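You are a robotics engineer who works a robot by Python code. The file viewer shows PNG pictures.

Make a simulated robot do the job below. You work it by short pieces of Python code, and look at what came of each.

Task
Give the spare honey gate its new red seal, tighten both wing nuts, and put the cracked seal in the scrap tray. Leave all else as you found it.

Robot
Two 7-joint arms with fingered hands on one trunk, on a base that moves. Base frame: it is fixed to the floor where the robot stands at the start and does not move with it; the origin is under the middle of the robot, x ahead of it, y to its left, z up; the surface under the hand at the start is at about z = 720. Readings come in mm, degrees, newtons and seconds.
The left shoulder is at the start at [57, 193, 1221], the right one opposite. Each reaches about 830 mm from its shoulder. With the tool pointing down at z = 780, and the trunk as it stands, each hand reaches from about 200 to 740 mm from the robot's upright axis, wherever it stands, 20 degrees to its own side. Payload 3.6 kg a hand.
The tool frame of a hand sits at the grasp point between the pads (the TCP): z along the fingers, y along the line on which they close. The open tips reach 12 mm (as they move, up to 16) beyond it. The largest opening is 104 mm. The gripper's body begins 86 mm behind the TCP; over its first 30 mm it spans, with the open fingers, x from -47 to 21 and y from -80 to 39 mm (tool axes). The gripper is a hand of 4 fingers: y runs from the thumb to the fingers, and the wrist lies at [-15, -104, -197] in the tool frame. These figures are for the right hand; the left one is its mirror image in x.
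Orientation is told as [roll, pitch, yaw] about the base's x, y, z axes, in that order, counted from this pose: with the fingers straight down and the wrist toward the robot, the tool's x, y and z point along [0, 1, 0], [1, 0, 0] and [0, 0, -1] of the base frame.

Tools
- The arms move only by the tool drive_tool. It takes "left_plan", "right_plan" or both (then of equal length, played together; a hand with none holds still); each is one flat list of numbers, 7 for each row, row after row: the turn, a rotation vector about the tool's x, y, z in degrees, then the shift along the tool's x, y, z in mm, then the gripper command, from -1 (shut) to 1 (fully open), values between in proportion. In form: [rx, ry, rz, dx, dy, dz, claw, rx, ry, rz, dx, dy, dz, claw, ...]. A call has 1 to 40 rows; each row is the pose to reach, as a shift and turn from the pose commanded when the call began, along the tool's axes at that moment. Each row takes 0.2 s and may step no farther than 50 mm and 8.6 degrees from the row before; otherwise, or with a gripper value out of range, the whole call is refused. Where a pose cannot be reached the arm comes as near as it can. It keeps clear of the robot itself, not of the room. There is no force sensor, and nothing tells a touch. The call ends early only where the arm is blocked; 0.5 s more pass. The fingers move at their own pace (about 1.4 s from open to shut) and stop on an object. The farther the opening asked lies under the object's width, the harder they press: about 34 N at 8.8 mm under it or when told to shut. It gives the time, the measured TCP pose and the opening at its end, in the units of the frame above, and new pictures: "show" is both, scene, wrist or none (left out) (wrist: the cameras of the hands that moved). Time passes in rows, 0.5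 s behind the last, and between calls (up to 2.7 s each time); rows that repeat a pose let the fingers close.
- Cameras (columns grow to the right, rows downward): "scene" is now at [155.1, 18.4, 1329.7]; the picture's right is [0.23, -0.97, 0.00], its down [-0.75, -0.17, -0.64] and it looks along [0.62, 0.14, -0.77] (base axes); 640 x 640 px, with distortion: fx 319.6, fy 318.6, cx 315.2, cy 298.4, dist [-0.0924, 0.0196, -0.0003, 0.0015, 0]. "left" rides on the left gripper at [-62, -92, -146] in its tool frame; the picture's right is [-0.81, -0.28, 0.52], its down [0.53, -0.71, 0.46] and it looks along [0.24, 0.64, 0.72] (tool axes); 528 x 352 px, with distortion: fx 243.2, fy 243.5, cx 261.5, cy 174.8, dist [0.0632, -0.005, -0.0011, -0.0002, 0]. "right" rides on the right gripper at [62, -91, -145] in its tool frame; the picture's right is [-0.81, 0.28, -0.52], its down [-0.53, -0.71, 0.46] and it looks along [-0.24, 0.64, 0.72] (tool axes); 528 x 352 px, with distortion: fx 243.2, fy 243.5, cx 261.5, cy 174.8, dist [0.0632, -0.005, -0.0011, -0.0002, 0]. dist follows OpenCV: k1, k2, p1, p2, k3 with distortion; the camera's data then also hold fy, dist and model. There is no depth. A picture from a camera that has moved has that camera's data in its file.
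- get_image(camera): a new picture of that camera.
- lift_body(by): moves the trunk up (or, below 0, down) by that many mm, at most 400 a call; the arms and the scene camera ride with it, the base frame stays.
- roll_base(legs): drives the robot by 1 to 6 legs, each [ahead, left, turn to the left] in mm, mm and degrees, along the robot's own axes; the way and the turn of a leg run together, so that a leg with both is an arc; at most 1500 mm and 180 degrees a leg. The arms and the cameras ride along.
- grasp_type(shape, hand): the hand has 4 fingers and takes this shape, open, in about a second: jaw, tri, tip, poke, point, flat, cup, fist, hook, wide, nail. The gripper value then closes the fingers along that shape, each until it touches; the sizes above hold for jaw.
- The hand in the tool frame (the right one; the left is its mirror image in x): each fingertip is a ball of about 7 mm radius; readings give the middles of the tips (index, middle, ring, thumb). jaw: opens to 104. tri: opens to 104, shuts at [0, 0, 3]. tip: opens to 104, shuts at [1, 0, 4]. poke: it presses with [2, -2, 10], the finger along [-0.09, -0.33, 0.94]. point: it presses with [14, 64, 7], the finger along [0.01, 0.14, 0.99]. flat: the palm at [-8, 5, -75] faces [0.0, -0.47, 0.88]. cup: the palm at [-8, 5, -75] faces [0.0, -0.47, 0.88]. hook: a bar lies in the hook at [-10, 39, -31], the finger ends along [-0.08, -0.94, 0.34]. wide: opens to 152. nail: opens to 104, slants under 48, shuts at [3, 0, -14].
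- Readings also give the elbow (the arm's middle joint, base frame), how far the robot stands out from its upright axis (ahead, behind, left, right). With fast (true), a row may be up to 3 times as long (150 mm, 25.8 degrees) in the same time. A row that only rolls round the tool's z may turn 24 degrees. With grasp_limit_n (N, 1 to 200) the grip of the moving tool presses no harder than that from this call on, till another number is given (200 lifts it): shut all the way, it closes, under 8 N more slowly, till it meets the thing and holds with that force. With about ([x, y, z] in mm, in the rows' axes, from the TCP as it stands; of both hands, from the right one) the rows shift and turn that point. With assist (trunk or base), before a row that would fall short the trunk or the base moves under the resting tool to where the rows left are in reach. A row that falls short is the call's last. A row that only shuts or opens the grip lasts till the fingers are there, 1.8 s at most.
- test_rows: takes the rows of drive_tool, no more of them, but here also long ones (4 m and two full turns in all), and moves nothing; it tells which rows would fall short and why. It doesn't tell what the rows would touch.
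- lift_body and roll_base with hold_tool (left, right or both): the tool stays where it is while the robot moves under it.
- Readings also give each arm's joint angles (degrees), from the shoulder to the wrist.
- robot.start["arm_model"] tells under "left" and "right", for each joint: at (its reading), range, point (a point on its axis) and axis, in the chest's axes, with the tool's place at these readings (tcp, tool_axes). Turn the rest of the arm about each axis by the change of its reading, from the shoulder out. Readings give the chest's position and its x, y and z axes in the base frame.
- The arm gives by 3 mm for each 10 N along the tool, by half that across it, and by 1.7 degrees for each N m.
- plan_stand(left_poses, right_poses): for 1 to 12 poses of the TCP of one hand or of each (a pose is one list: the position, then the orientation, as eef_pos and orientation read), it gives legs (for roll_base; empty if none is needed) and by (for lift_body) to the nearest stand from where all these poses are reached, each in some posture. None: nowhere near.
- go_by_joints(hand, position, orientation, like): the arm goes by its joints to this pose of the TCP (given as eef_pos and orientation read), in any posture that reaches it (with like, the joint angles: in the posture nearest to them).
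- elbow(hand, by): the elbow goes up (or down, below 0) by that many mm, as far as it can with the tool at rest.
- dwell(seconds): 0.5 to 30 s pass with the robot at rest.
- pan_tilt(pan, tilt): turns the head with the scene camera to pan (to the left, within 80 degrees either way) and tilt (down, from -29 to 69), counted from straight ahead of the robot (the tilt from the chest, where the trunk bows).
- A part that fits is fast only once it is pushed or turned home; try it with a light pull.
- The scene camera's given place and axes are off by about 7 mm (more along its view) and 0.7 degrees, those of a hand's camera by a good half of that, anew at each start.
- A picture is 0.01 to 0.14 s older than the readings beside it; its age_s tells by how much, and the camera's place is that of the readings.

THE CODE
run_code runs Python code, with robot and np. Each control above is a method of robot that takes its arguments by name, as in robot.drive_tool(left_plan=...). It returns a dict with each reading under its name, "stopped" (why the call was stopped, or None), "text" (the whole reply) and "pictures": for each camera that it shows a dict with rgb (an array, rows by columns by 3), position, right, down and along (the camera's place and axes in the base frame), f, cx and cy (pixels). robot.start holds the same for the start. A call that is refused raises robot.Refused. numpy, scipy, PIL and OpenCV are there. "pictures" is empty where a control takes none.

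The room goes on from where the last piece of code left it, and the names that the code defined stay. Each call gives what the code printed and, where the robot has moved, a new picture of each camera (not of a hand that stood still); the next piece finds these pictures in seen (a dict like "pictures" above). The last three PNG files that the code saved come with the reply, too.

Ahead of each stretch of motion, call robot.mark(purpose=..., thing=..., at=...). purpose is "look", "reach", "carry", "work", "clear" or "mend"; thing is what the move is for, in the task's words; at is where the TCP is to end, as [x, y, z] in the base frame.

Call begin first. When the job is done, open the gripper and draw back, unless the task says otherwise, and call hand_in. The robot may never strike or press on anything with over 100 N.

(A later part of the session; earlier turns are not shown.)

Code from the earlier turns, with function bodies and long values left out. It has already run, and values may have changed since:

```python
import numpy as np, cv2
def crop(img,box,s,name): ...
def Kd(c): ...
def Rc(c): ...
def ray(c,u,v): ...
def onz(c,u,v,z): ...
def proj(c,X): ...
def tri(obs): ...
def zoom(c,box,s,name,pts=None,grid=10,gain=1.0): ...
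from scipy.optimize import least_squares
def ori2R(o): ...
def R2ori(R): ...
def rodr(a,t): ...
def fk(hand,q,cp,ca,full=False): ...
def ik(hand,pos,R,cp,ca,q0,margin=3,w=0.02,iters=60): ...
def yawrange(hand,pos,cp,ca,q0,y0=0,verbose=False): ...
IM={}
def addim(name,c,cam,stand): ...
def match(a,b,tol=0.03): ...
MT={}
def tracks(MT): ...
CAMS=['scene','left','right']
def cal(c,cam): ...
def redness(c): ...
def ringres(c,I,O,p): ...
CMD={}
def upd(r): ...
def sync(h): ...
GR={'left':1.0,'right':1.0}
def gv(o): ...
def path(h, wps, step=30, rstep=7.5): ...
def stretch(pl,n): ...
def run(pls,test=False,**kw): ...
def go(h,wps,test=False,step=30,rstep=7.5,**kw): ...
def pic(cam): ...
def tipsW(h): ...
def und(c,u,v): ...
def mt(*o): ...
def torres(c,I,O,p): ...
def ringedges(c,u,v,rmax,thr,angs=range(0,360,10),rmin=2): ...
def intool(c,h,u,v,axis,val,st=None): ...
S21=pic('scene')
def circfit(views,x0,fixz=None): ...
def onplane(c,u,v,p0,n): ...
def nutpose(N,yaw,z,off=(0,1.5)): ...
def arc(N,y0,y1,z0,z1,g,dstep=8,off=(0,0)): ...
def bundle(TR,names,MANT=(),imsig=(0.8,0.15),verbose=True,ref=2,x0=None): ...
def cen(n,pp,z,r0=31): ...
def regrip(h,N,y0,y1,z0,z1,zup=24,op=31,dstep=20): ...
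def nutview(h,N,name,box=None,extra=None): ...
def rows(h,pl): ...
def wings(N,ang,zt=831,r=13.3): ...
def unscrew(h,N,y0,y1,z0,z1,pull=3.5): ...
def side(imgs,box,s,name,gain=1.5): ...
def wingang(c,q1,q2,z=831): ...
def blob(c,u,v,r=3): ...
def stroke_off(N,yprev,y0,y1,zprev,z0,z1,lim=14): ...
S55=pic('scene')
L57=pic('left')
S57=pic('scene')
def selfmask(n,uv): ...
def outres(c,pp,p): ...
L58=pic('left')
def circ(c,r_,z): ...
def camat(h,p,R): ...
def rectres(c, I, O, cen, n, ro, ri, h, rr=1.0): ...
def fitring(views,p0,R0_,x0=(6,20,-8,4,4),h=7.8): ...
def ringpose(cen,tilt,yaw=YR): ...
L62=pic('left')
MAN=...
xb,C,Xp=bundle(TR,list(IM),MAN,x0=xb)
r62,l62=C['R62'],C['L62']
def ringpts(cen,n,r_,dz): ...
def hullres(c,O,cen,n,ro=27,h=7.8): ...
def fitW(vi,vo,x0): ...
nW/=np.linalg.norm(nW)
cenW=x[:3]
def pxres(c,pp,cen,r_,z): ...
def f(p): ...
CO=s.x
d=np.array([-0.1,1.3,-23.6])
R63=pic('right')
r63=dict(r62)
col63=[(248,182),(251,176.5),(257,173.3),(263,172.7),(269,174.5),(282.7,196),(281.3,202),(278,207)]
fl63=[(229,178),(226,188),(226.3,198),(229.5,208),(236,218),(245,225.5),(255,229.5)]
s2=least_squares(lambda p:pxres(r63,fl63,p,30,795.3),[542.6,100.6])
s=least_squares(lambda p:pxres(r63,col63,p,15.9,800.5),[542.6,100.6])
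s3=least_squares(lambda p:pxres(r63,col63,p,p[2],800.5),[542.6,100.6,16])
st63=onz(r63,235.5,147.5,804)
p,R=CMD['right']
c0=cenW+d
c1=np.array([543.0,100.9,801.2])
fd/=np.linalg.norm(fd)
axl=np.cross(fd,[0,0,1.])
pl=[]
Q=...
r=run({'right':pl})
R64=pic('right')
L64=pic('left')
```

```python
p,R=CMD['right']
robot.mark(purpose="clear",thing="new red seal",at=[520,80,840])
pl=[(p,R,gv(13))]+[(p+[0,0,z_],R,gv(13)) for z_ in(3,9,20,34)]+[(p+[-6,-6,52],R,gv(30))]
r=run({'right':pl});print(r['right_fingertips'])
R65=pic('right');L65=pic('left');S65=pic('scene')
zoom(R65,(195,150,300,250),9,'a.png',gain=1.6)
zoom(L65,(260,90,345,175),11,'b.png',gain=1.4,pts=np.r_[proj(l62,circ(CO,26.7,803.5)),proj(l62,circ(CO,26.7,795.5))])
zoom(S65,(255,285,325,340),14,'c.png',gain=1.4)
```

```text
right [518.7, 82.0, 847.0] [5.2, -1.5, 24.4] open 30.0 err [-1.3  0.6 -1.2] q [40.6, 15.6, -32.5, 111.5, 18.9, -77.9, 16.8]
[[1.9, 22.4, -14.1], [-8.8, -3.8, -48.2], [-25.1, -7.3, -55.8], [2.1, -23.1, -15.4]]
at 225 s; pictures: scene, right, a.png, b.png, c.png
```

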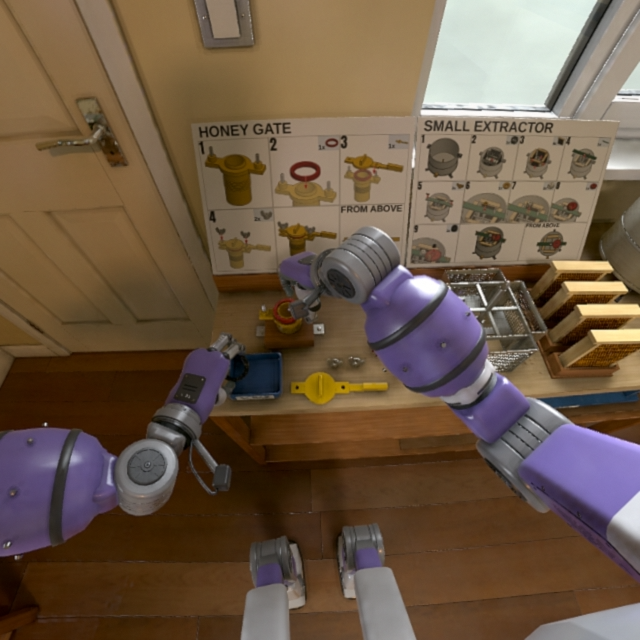

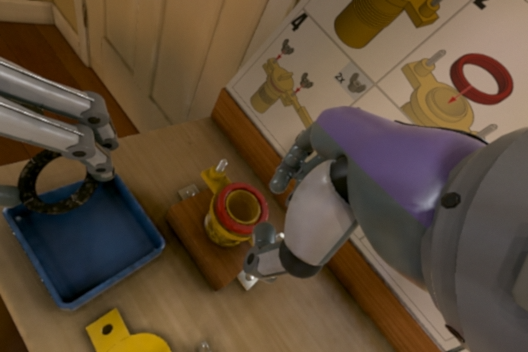

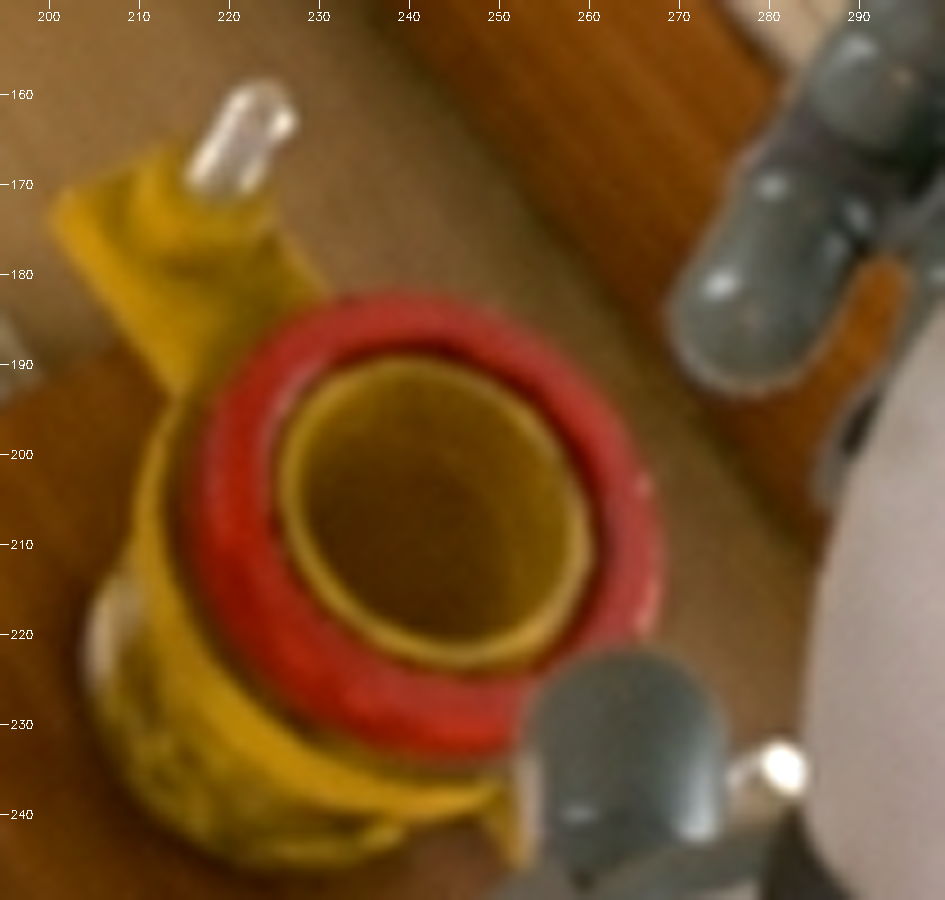

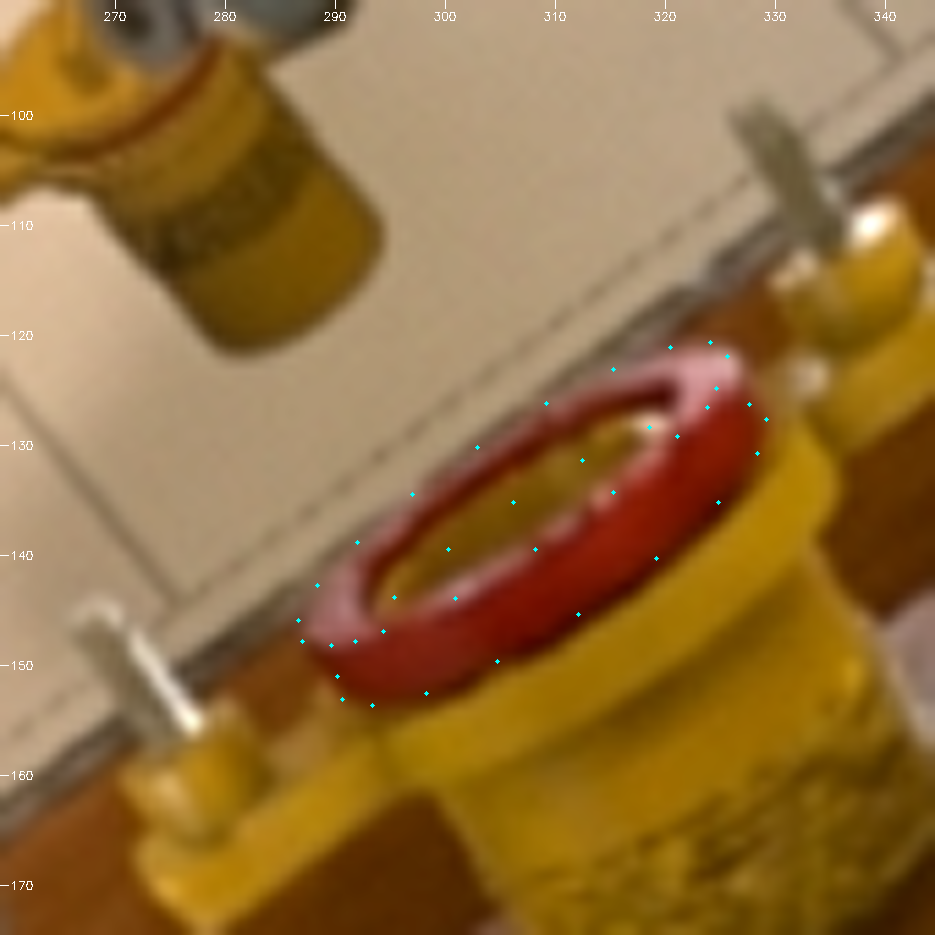

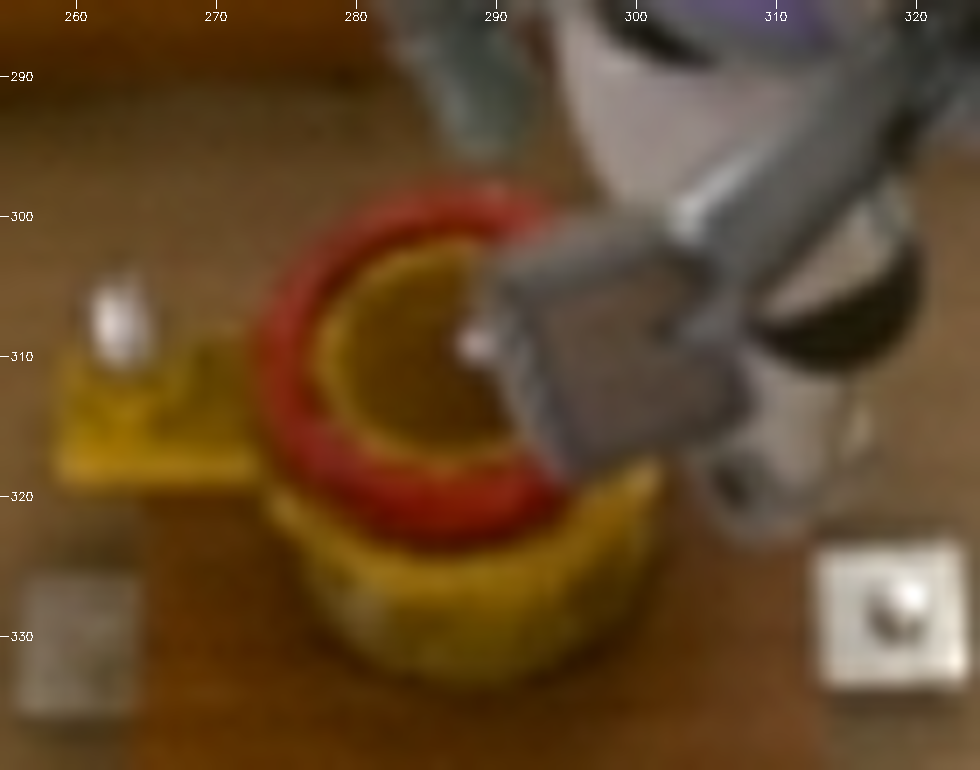

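```python
s65=cal(S65,'scene');r65=cal(R65,'right')
zoom(S65,(285,350,395,410),9,'a.png',gain=1.2)
hL=onz(C['S55'],296.5,387.3,724.5);hR=onz(C['S55'],342.6,387,724.5);print(hL,hR,np.linalg.norm(hL-hR),np.degrees(np.arctan2(*(hL-hR)[1::-1]))-90)
print(onz(r65,107,329,724.5),onz(l62,432.5,218,724.5),tri([(C['S55'],296.5,387.3),(r65,107,329),(l62,432.5,218)]))
G2=(hL+hR)/2;yg2=np.degrees(np.arctan2(*(hL-hR)[1::-1]))-90
robot.mark(purpose="reach",thing="gate",at=[float(G2[0]),float(G2[1]),738])
r=robot.grasp_type(shape='tri',hand='right');upd(r);GR['right']=1.0
W=[([470,62,852],[0,0,48],gv(50),25),([G2[0]+5,G2[1],800],[0,0,yg2+86],gv(26),25),([G2[0],G2[1],768],[0,0,yg2+90],None,18)]
go('right',W,test=True,rstep=8.4)
```

```text
[413.4675311  100.35390615 724.5       ] [401.4224092   13.15980093 724.5       ] 88.02213895764595 -7.865144946522889
[414.48953171  99.60606345 724.5       ] [413.92839525  99.99703066 724.5       ] (array([414.1,  99.9, 724. ]), [0.6, 0.5, 0.2])
every row is in reach
right fingertips at the last pose, as now bent (base frame): [[407.0, 115.0, 765.0], [424.0, 113.0, 764.0], [431.0, 46.0, 824.0], [399.0, -2.0, 766.0]]
at 226 s; pictures: scene, right, a.png
```

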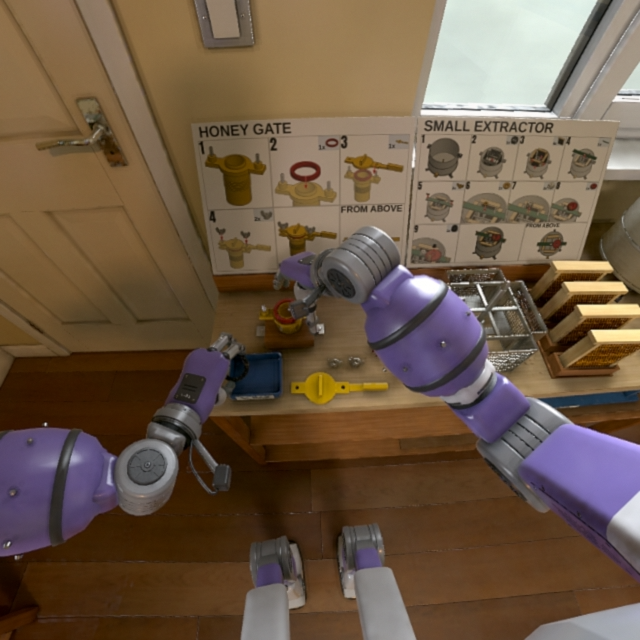

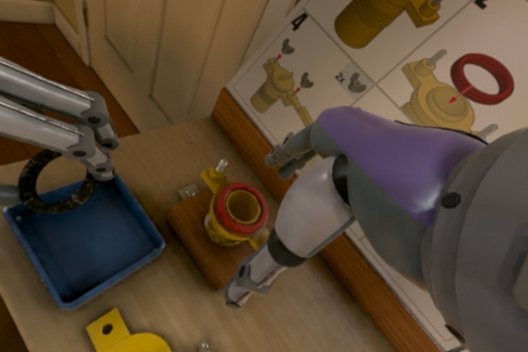

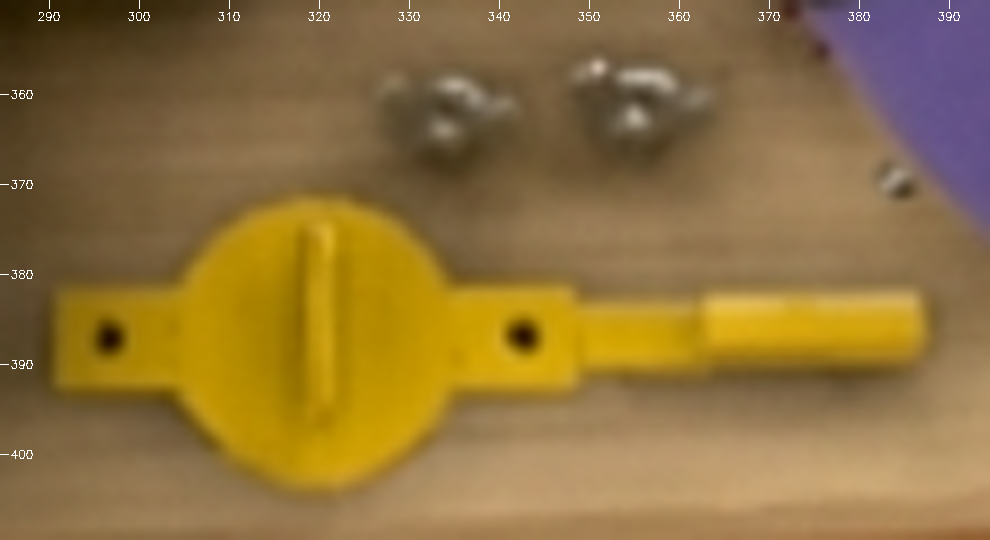

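```python
G2=G2+[0.3,-0.3,0]
r=go('right',W,rstep=8.4);print(r['right_fingertips'],r['time_s'])
R66=pic('right');r66=cal(R66,'right');L66=pic('left')
n2=np.array([np.cos(np.radians(yg2)),np.sin(np.radians(yg2)),0])
zoom(R66,(170,160,310,330),6,'a.png',gain=1.2,pts=proj(r66,np.array([G2+n2*19+[0,0,13],G2-n2*19+[0,0,13],hL,hR])))
```

```text
right [406.5, 56.4, 768.9] [-0.1, -0.1, 82.3] open 25.8 err [-0.9 -0.4  0.9] q [38.3, 33.7, -43.3, 108.7, 57.9, -65.4, -40.3]
[[9.1, 20.1, 4.2], [-8.4, 20.5, 4.2], [-25.0, -7.2, -55.6], [0.1, -21.2, 3.0]] 228.5
at 228 s; pictures: scene, right, a.png
```

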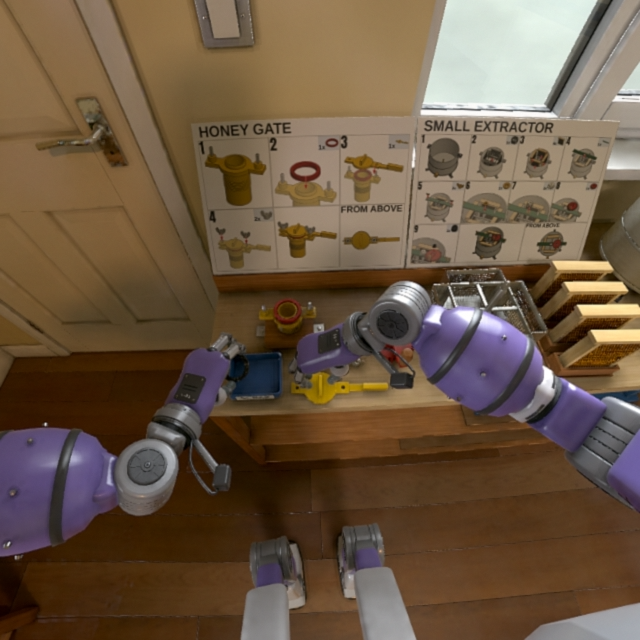

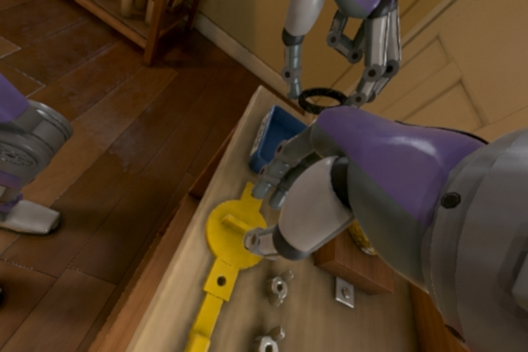

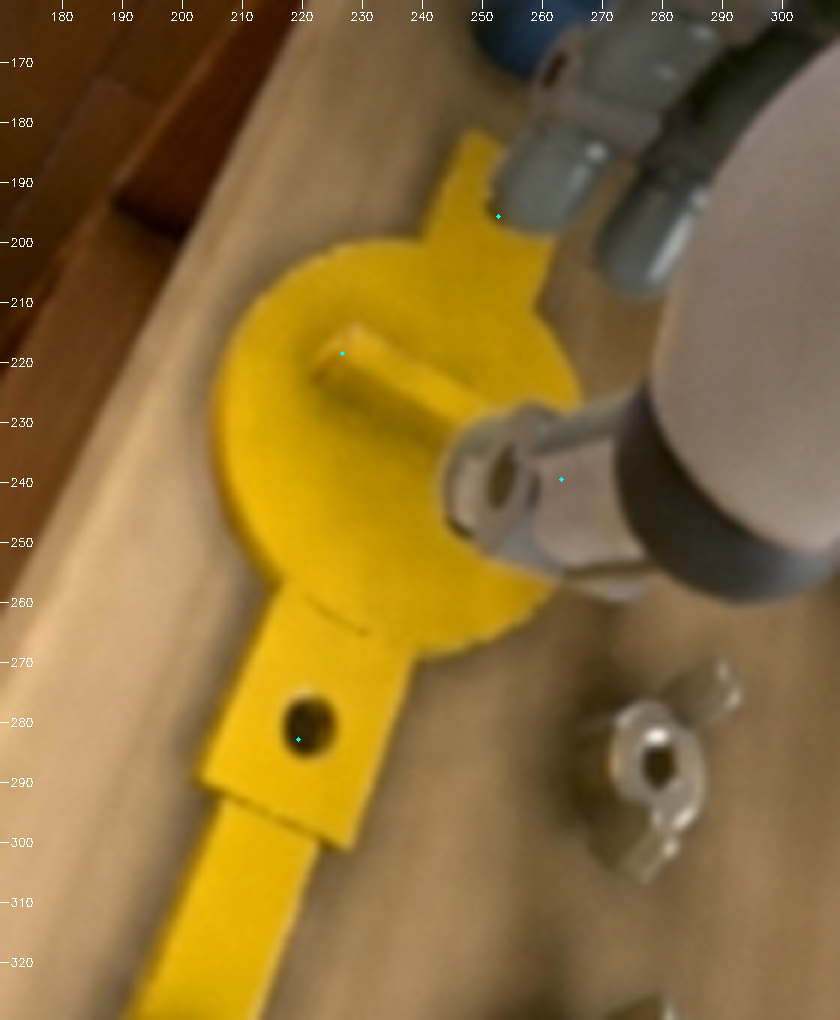

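```python
addim('R66',R66,'right',2);addim('S65',S65,'scene',2);addim('R65',R65,'right',2);addim('L58',L58,'left',2)
zoom(L57,(425,255,528,325),9,'a.png',gain=1.3)
zoom(L62,(405,85,528,245),6,'b.png',gain=1.2)
zoom(R66,(245,260,365,352),8,'c.png',gain=1.4)
```

```text
at 228 s; pictures: a.png, b.png, c.png
```

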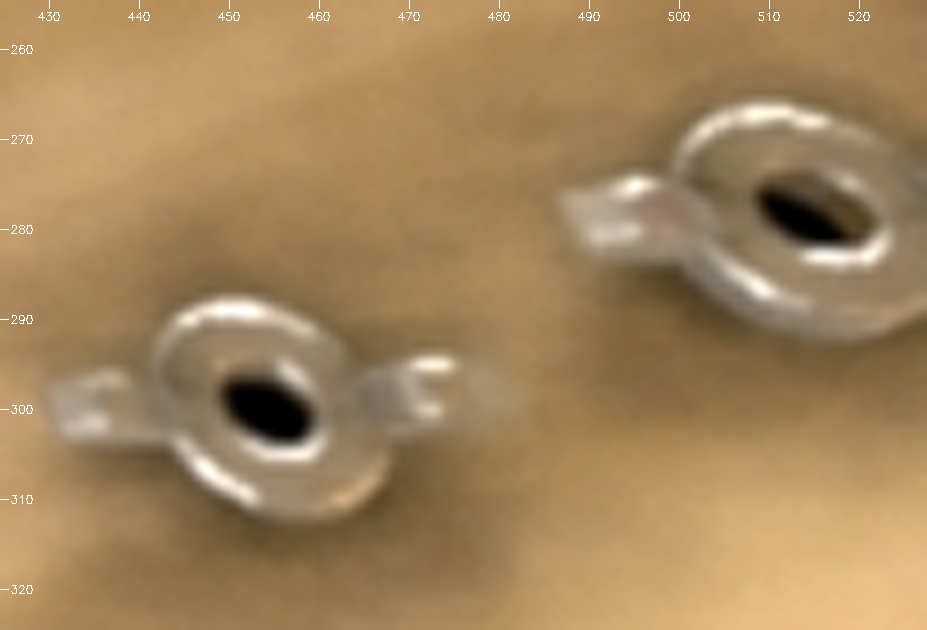

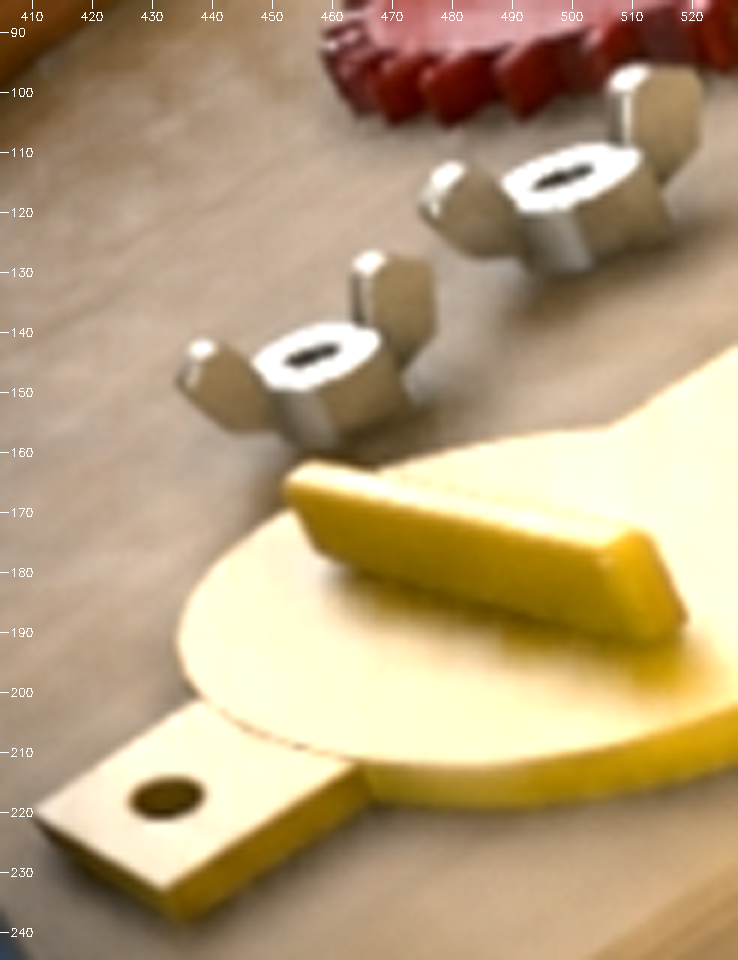

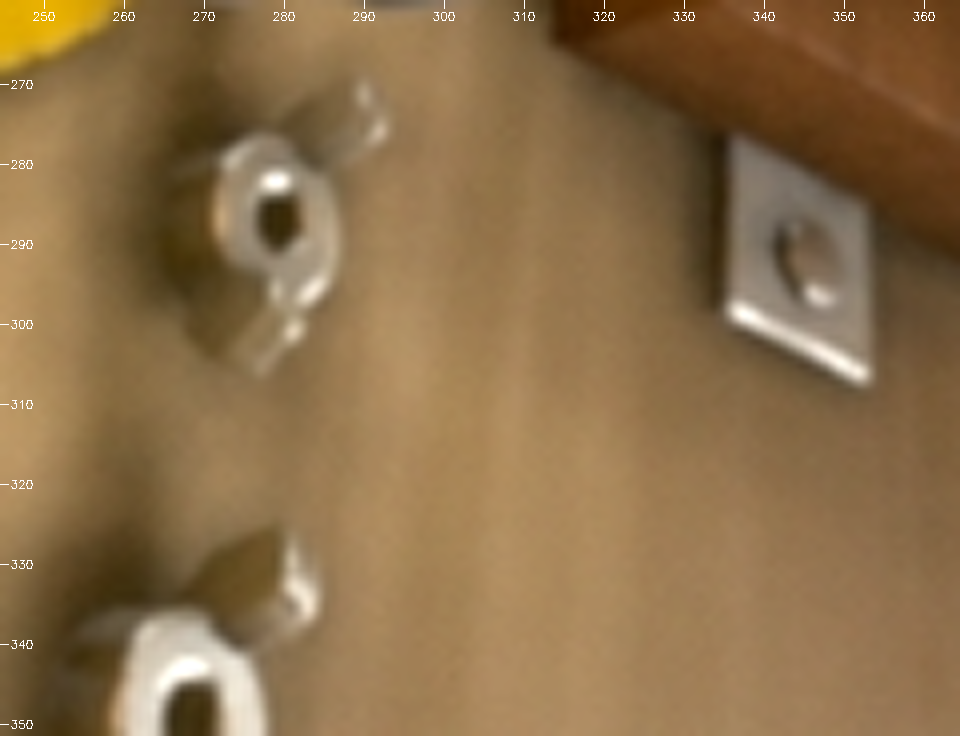

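```python
for b in('R66','S65','R65'):
  for a in('S21','L22','L23','L25','L57','L52','L62','R62','S65'):
    if a==b or (b,a) in MT or (a,b) in MT:continue
    if IM[a]['cam']==IM[b]['cam'] and np.linalg.norm(IM[a]['c']['position']-IM[b]['c']['position'])<40: continue
    m=match(a,b);m=[x for x in m if x[2][0]>600 or x[2][2]<760]
    if len(m)>=6: MT[a,b]=m;print(a,b,len(m),end='; ')
IM.pop('L58')
MAN[-2]=MAN[-2]+mt(('R65',223.7,162))
MAN+=[mt(('L57',454.7,299.7),('L62',456.7,143.8),('R66',279.3,286.7),('R57',104.8,156.5)),
      mt(('L57',515.7,277.7),('L62',498.5,114.2),('R66',268.3,348.3)),
      mt(('S65',296.7,387.2),('R65',107,329),('L62',432.5,217.5)),
      mt(('S65',342.7,386.9),('R66',221.3,280.5))]
TR=tracks(MT)
xb,C,Xp=bundle(TR,list(IM),MAN,x0=xb);print(Xp[-6:].round(1));print(Xp[len(TR)+5:len(TR)+8].round(1))
MOUNT={c:xb[6*i:6*i+6] for i,c in enumerate(CAMS)}
```

```text
L22 S65 32; L23 S65 22; L57 S65 23; L52 S65 8; L62 S65 137; R62 S65 34; S21 R65 73; L22 R65 49; L23 R65 43; L25 R65 23; L57 R65 75; L62 R65 16; S65 R65 69; median px 0.2 manual [[0.1, 0.2, 0.4, 0.6, 0.4], [0.1, 0.3, 0.2, 0.6], [0.2, 0.1, 0.1, 0.2], [0.3, 0.1, 0.3], [0.2, 0.1, 0.0], [0.1, 0.1]]
scene [ 0.92  7.01  3.64  0.61 -0.2   0.35]
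left [ 2.33 -2.23 -0.41 -0.19  0.2  -0.03]
right [-1.04  3.9  -9.3  -0.17  0.12  0.32]
S21 [ 0.03  0.32  0.31  0.02 -0.06 -0.02]
R21 [-0.21 -0.57  0.95  0.04  0.07  0.06]
L21 [-0.39 -0.74 -0.02  0.09 -0.07 -0.08]
L22 [ 0.26  0.97  0.42 -0.07 -0.08  0.04]
L25 [ 0.14 -0.29 -0.8   0.07  0.14  0.05]
L23 [-0.5   0.77 -0.22 -0.1   0.04  0.08]
L26 [ 0.69 -0.57  0.06  0.03  0.03 -0.09]
L57 [-0.59 -0.81 -0.19  0.12 -0.    0.11]
R57 [-0.02  0.12  0.81 -0.05 -0.01  0.03]
S55 [ 0.04  0.11 -0.03  0.   -0.01  0.02]
L52 [-0.3   0.5   0.07 -0.03 -0.09 -0.11]
L62 [ 0.39 -0.45 -0.22  0.01  0.02 -0.03]
R62 [ 0.3   0.8  -0.34  0.04 -0.01  0.02]
R66 [-0.48  0.92 -0.77 -0.04 -0.    0.02]
S65 [-0.02  0.03 -0.01  0.    0.    0.03]
R65 [-0.33 -0.57 -0.66  0.    0.04 -0.01]
[[545.5 144.2 820.9]
 [538.1  57.3 820.5]
 [451.5  20.8 731.4]
 [447.1 -21.9 731.6]
 [413.2 100.4 725.6]
 [401.4  13.1 725.2]]
[[547.  144.6 821.5]
 [537.7  57.2 822.3]
 [542.3 100.4 809.6]]
at 228 s; pictures: none, as the robot has not moved
```

```python
p,R=CMD['right'];CMD['right']=(p+[-1.0,-1.0,0.7],R)
G2=np.array([407.3,56.7,725.3]);yg2=-7.7
p,R=nutpose(G2,yg2+90,738.2,(0,-1.0));g=gv(26)
pl=[(p+[0,0,d_],R,g) for d_ in(18,9,3.5,0)]+[(p,R,-1.0)]*3
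r=run({'right':pl},grasp_limit_n=16);print(r['right_fingertips'],r['time_s'])
R67=pic('right');zoom(R67,(190,150,310,330),5,'a.png',gain=1.2)
robot.mark(purpose="carry",thing="gate",at=[542,100,822])
r=go('right',[(p+[0,0,12],R,None,6),(p+[0,0,30],R,None,18)]);print(r['right_fingertips'],r['time_s'])
R68=pic('right');zoom(R68,(190,150,310,330),5,'b.png',gain=1.2)
L68=pic('left');zoom(L68,(380,60,528,240),5,'c.png',gain=1.0)
```

```text
right [408.2, 59.4, 738.8] [-0.1, -0.2, 82.2] open 0.0 err [0.8 1.7 0.6] q [37.5, 31.9, -44.5, 103.1, 57.5, -61.8, -44.1]
[[8.3, 4.8, 5.5], [-7.5, 6.3, 4.3], [-24.9, -7.2, -61.3], [-0.6, -9.5, 3.4]] 231.5
right [407.8, 57.9, 766.7] [-0.1, -0.1, 82.2] open 0.0 err [ 0.4  0.2 -1.5] q [38.6, 33.3, -43.6, 108.2, 57.6, -65.3, -40.2]
[[8.3, 4.8, 5.5], [-7.5, 6.3, 4.3], [-24.5, -4.1, -66.7], [-0.6, -9.5, 3.4]] 232.5
at 233 s; pictures: scene, right, a.png, b.png, c.png
```

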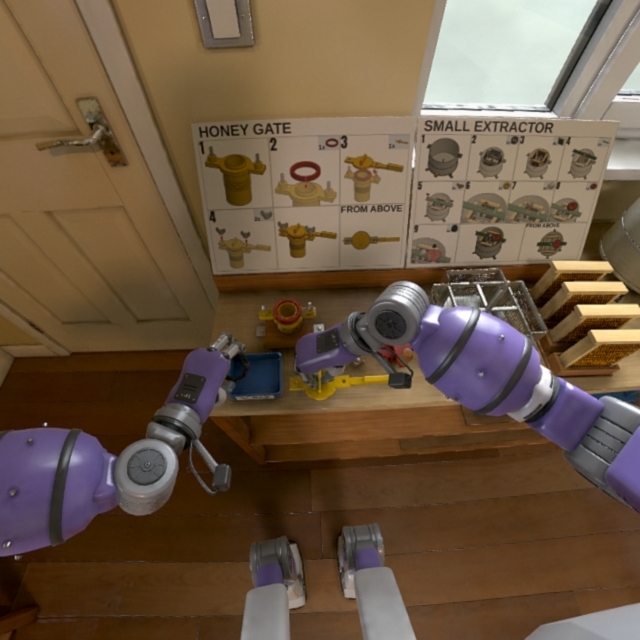

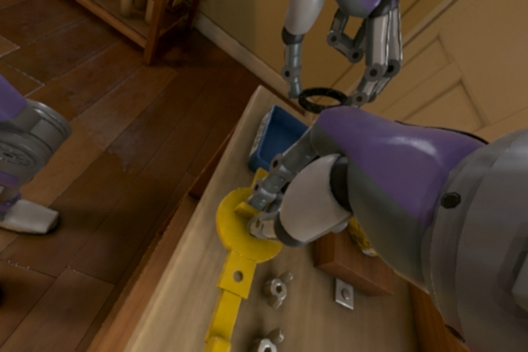

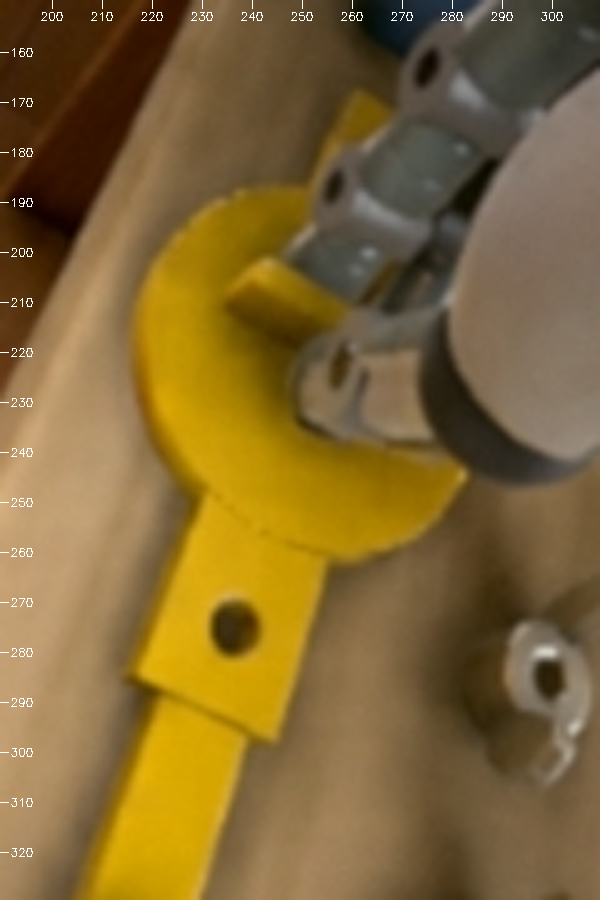

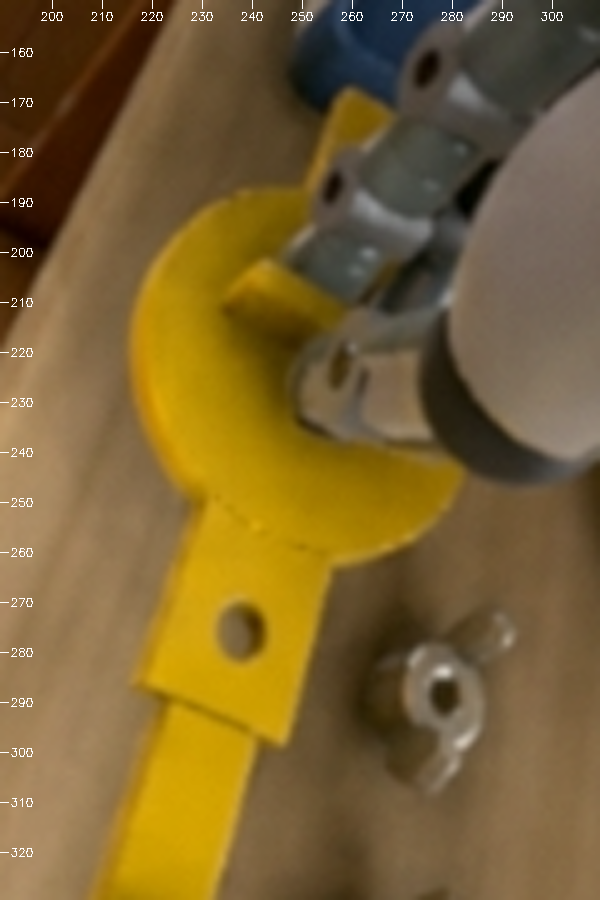

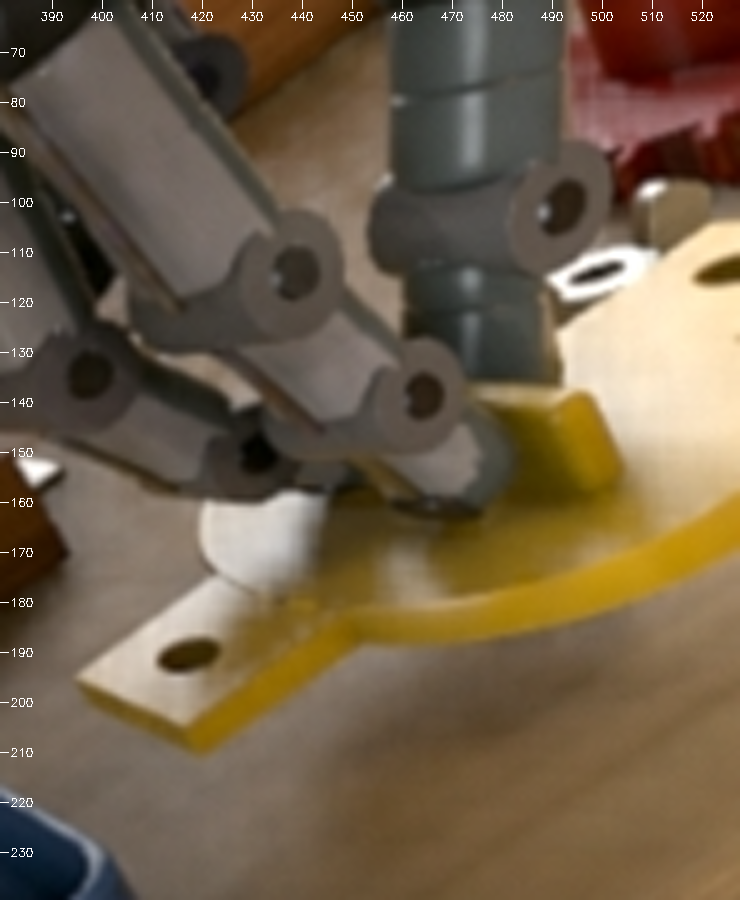

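```python
SL=np.array([546.4,144.4,821.]);SR=np.array([538.0,57.1,821.]);GC=(SL+SR)/2;YG=np.degrees(np.arctan2(*(SL-SR)[1::-1]))-90;print(GC,YG)
r68=cal(R68,'right')
hT=intool(r68,'right',238,275.7,2,13.0);print('hole R in tool',hT)
pH,RH=nutpose(GC,YG+89,848,(0,-1.5))
W=[([425,62,825],[0,0,82.5],None,30),([480,85,858],RH,None,30),(pH+[0,0,4],RH,None,22),(pH,RH,None,4)]
go('right',W,test=True)
r=go('right',W);print(r['right_fingertips'],r['time_s'])
R69=pic('right');L69=pic('left');S69=pic('scene')
zoom(R69,(195,155,310,310),6.5,'a.png',gain=1.3)
zoom(L69,(250,60,380,175),8,'b.png',gain=1.3)
zoom(S69,(245,275,365,335),9,'c.png',gain=1.3)
```

```text
[542.2  100.75 821.  ] -5.496076245146739
hole R in tool [ -0.45655161 -44.30474492  13.        ]
every row is in reach
right fingertips at the last pose, as now bent (base frame): [[535.0, 109.0, 842.0], [552.0, 108.0, 843.0], [567.0, 96.0, 913.0], [542.0, 93.0, 844.0]]
right [544.0, 103.2, 847.1] [-0.1, -0.2, 83.3] open 0.0 err [ 1.6  1.  -0.9] q [63.0, 18.5, -43.5, 84.6, 64.9, -75.8, -44.1]
[[8.3, 4.8, 5.5], [-7.5, 6.3, 4.3], [-24.5, -4.1, -66.7], [-0.6, -9.5, 3.4]] 234.7
at 235 s; pictures: scene, right, a.png, b.png, c.png
```

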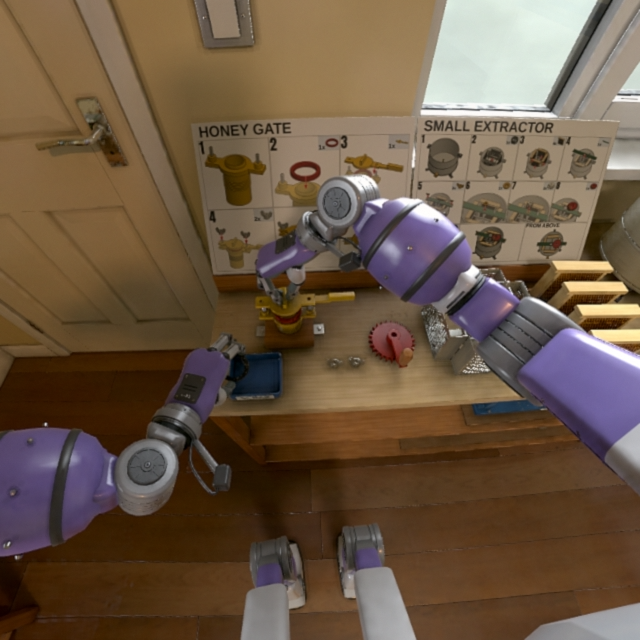

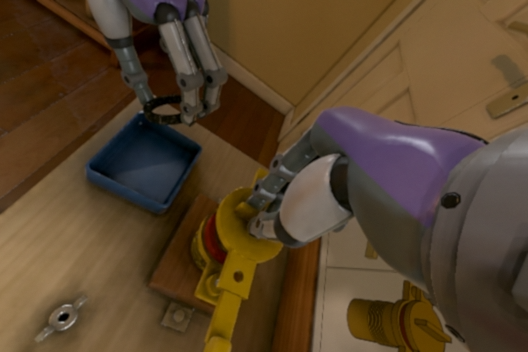

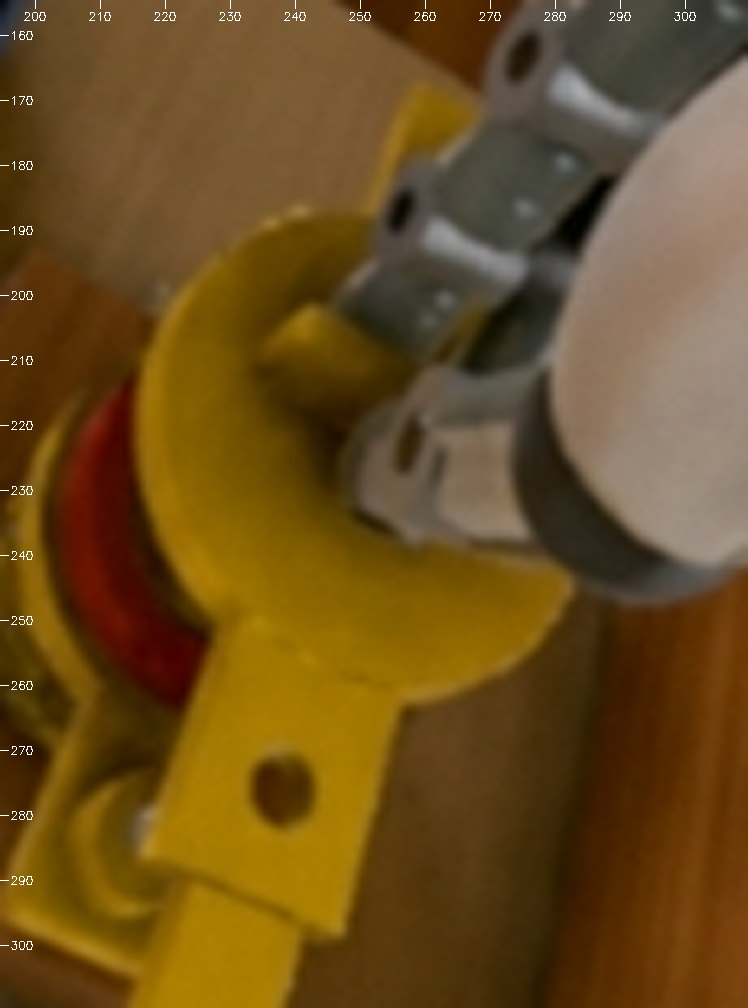

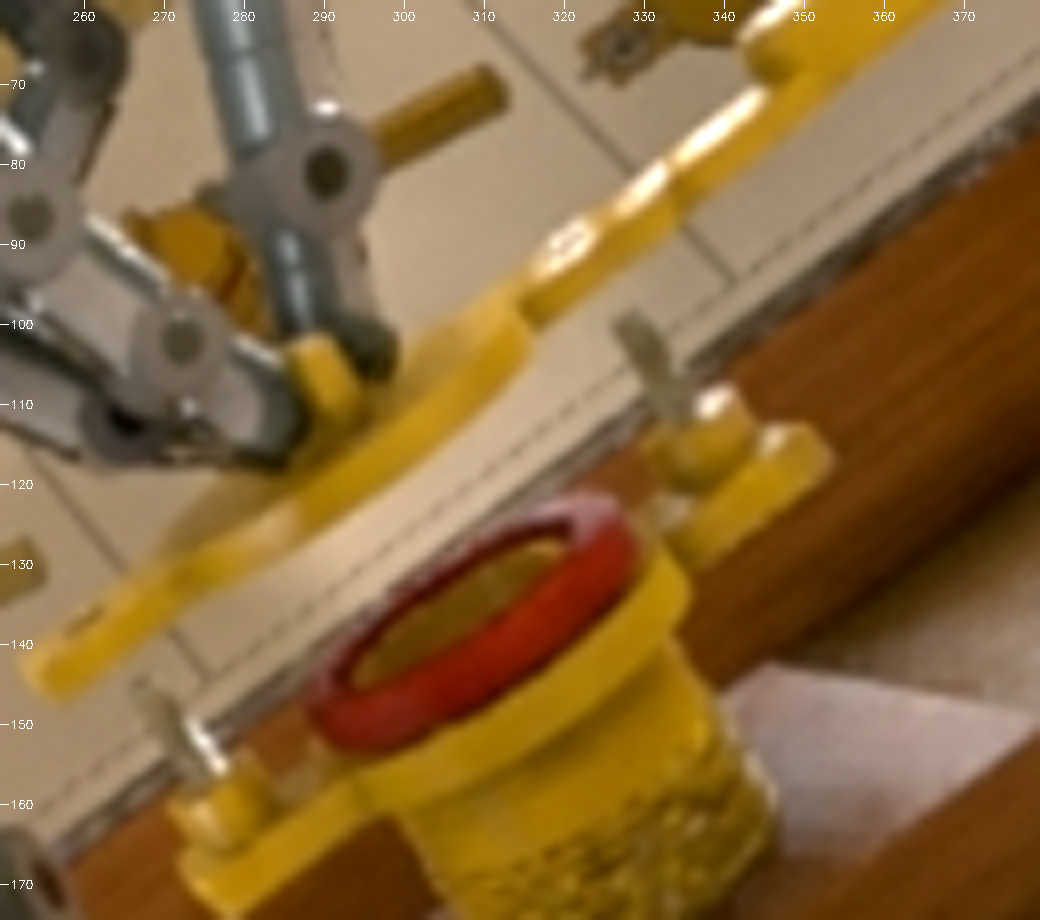

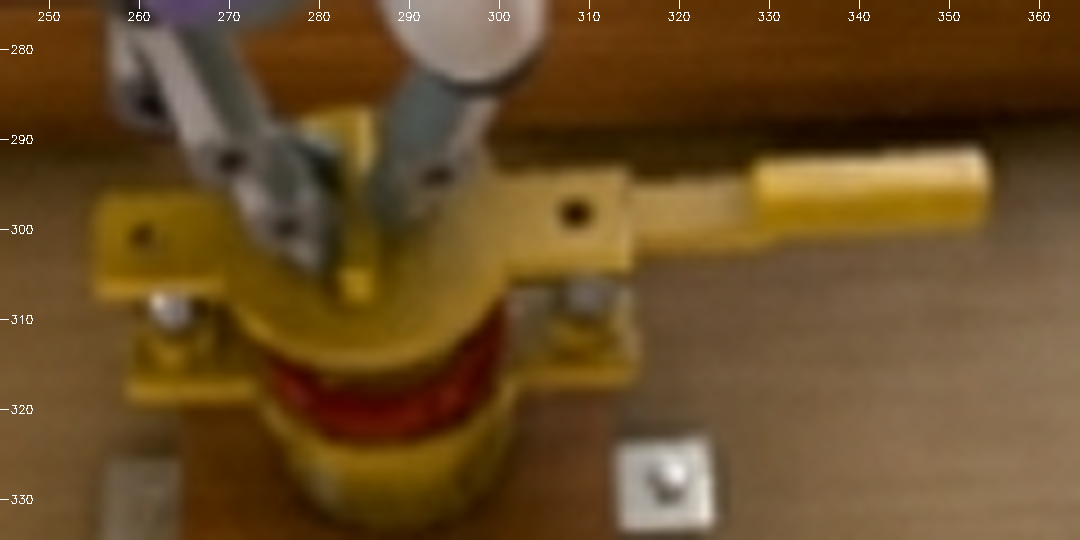

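```python
def shift(a,b,box):
    x0,y0,x1,y1=box;g=lambda c:cv2.cvtColor(c['rgb'],cv2.COLOR_RGB2GRAY)[y0:y1,x0:x1].astype(np.float32)
    M=np.eye(2,3,dtype=np.float32)
    cc,M=cv2.findTransformECC(g(a),g(b),M,cv2.MOTION_TRANSLATION,(3,100,1e-6));return M[:,2].round(2),round(cc,3)
print(shift(S65,S69,(250,322,330,352)),shift(S55,S69,(300,322,330,340)),shift(S21,S69,(250,322,330,352)),shift(L62,L69,(290,150,400,260)))
sC,lC=C['S65'],C['L62']
def darkblob(c,u,v,r=3):
    g=-c['rgb'].astype(float).sum(2)[v-r:v+r+1,u-r:u+r+1];g=np.clip(g-(g.max()+np.median(g))/2,0,None)
    yy,xx=np.mgrid[v-r:v+r+1,u-r:u+r+1];return round((g*xx).sum()/g.sum(),2),round((g*yy).sum()/g.sum(),2)
a=darkblob(S69,260,301);b=darkblob(S69,308,298);print(a,b)
print('holes',tri([(sC,*a),(lC,260.2,136.7)]),tri([(sC,*b),(lC,320.7,89.8)]))
print('studs',tri([(sC,262.7,305.7),(lC,268,145.3)]),tri([(sC,309.3,302.5),(lC,327.7,99.7)]))
zoom(S65,(250,292,322,325),14,'a.png',gain=1.2,pts=proj(sC,[SL,SR,SL-[0,0,17],SR-[0,0,17]]))
zoom(seen['scene'] if False else S57,(250,292,322,325),14,'b.png',gain=1.2,pts=proj(sC,[SL,SR,SL-[0,0,17],SR-[0,0,17]]))
zoom(L65,(255,90,350,175),11,'c.png',gain=1.3,pts=proj(lC,[SL,SR,SL-[0,0,17],SR-[0,0,17]]))
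```

```text
(array([0.22, 0.07], dtype=float32), 0.992) (array([-0.1 ,  0.06], dtype=float32), 0.749) (array([0.22, 0.06], dtype=float32), 0.98) (array([0.23, 0.22], dtype=float32), 0.985)
(np.float64(260.43), np.float64(300.67)) (np.float64(308.51), np.float64(298.3))
holes (array([547.1, 146.1, 834.2]), [0.7, 0.7]) (array([539.5,  57.9, 834.4]), [0.0, 0.0])
studs (array([544.8, 144.4, 820.9]), [0.2, 0.2]) (array([539.7,  56.7, 820.2]), [0.0, 0.0])
at 235 s; pictures: a.png, b.png, c.png
```

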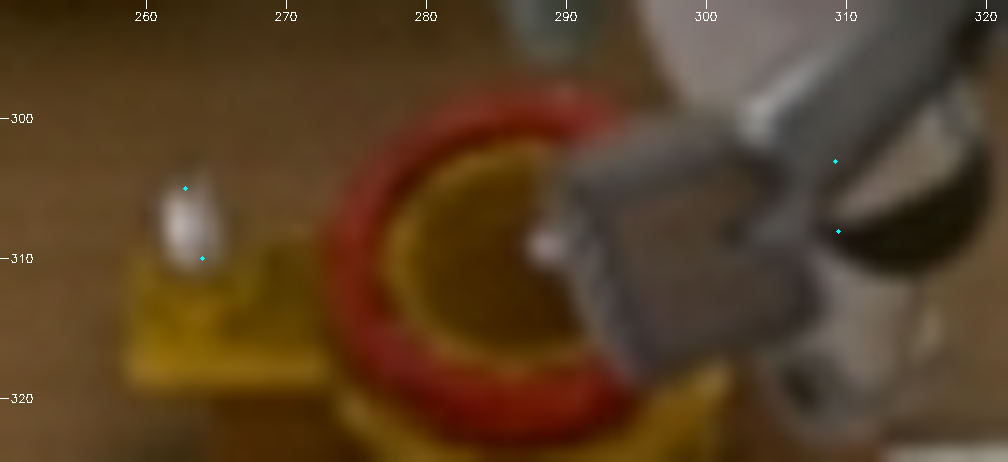

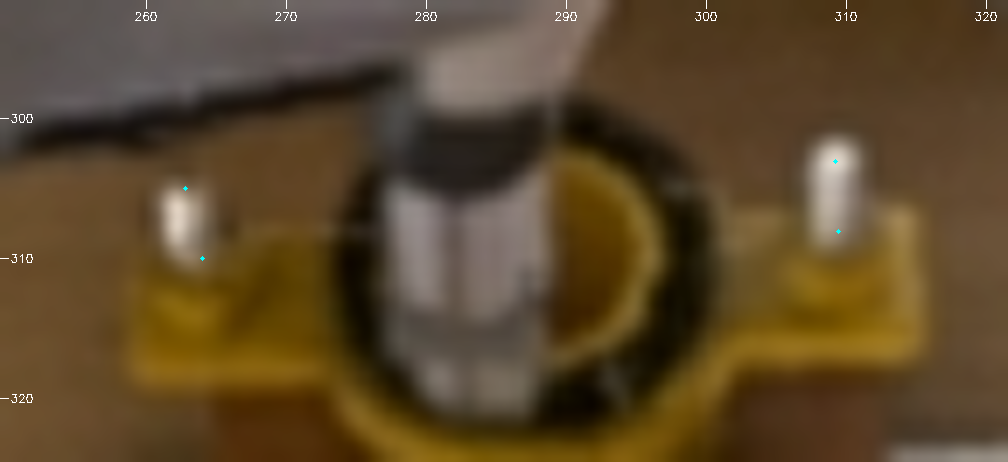

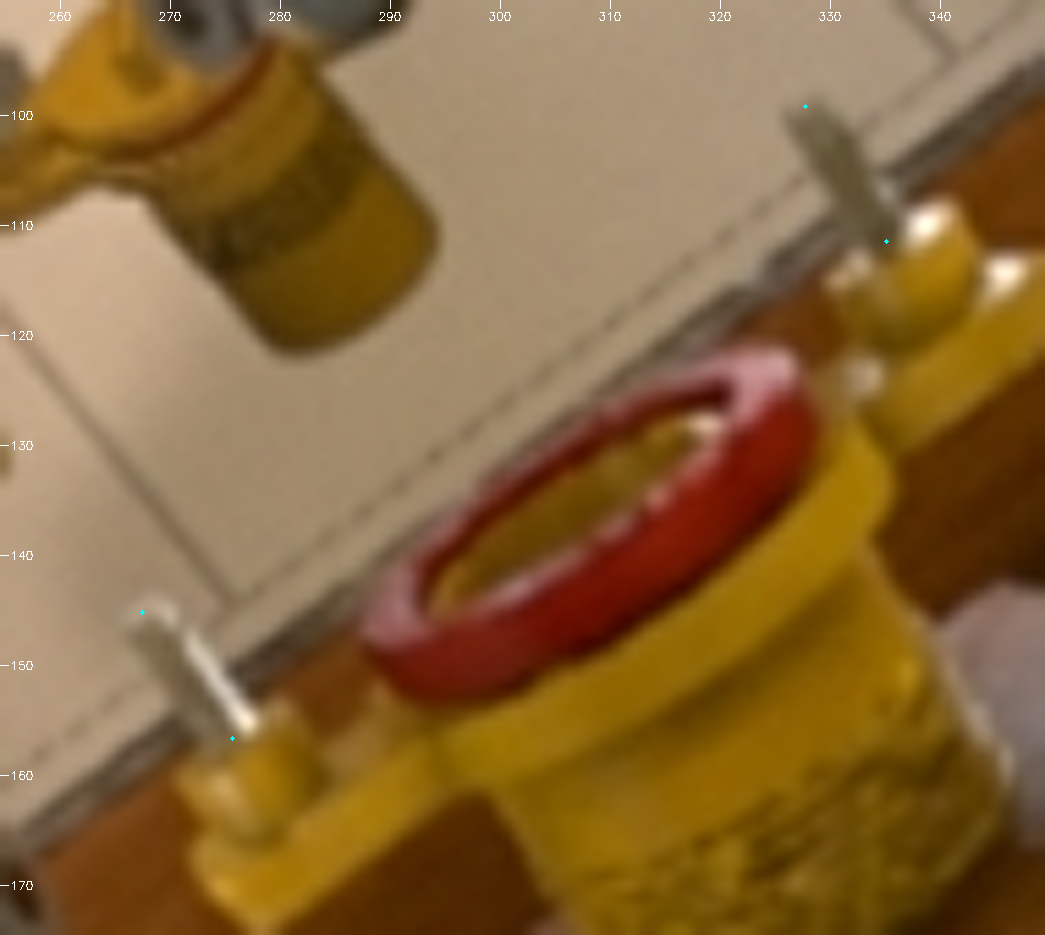

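```python
p,R=CMD['right'];Q=rodr([0,0,1.],np.radians(-0.8))
r=go('right',[(p+[-1.1,-1.7,-6.3],Q@R,None,3.3)])
L70=pic('left');S70=pic('scene');R70=pic('right')
sh=shift(S65,S70,(250,326,330,352))[0];print(sh,shift(L62,L70,(290,150,400,260)))
a=np.array(darkblob(S70,262,303))-sh;b=np.array(darkblob(S70,309,301))-sh;print(a,b)
print(onz(sC,*a,828),onz(sC,*b,828))
zoom(L70,(250,75,345,170),11,'a.png',gain=1.2)
zoom(S70,(250,285,322,325),14,'b.png',gain=1.2,pts=proj(sC,[SL+[0,0,7],SR+[0,0,7]])+sh)
zoom(R70,(205,245,265,305),14,'c.png',gain=1.5)
```

```text
right [542.3, 100.7, 840.8] [-0.2, -0.3, 82.7] open 0.0 err [ 1.   0.2 -0.9] q [62.2, 18.8, -43.4, 84.7, 64.5, -74.9, -44.2]
[0.2  0.23] (array([0.39, 0.14], dtype=float32), 0.976)
[262.24 303.12] [309.56 300.34]
[545.7964212  144.35249175 828.        ] [539.10562361  56.10942855 828.        ]
at 236 s; pictures: scene, right, a.png, b.png, c.png
```

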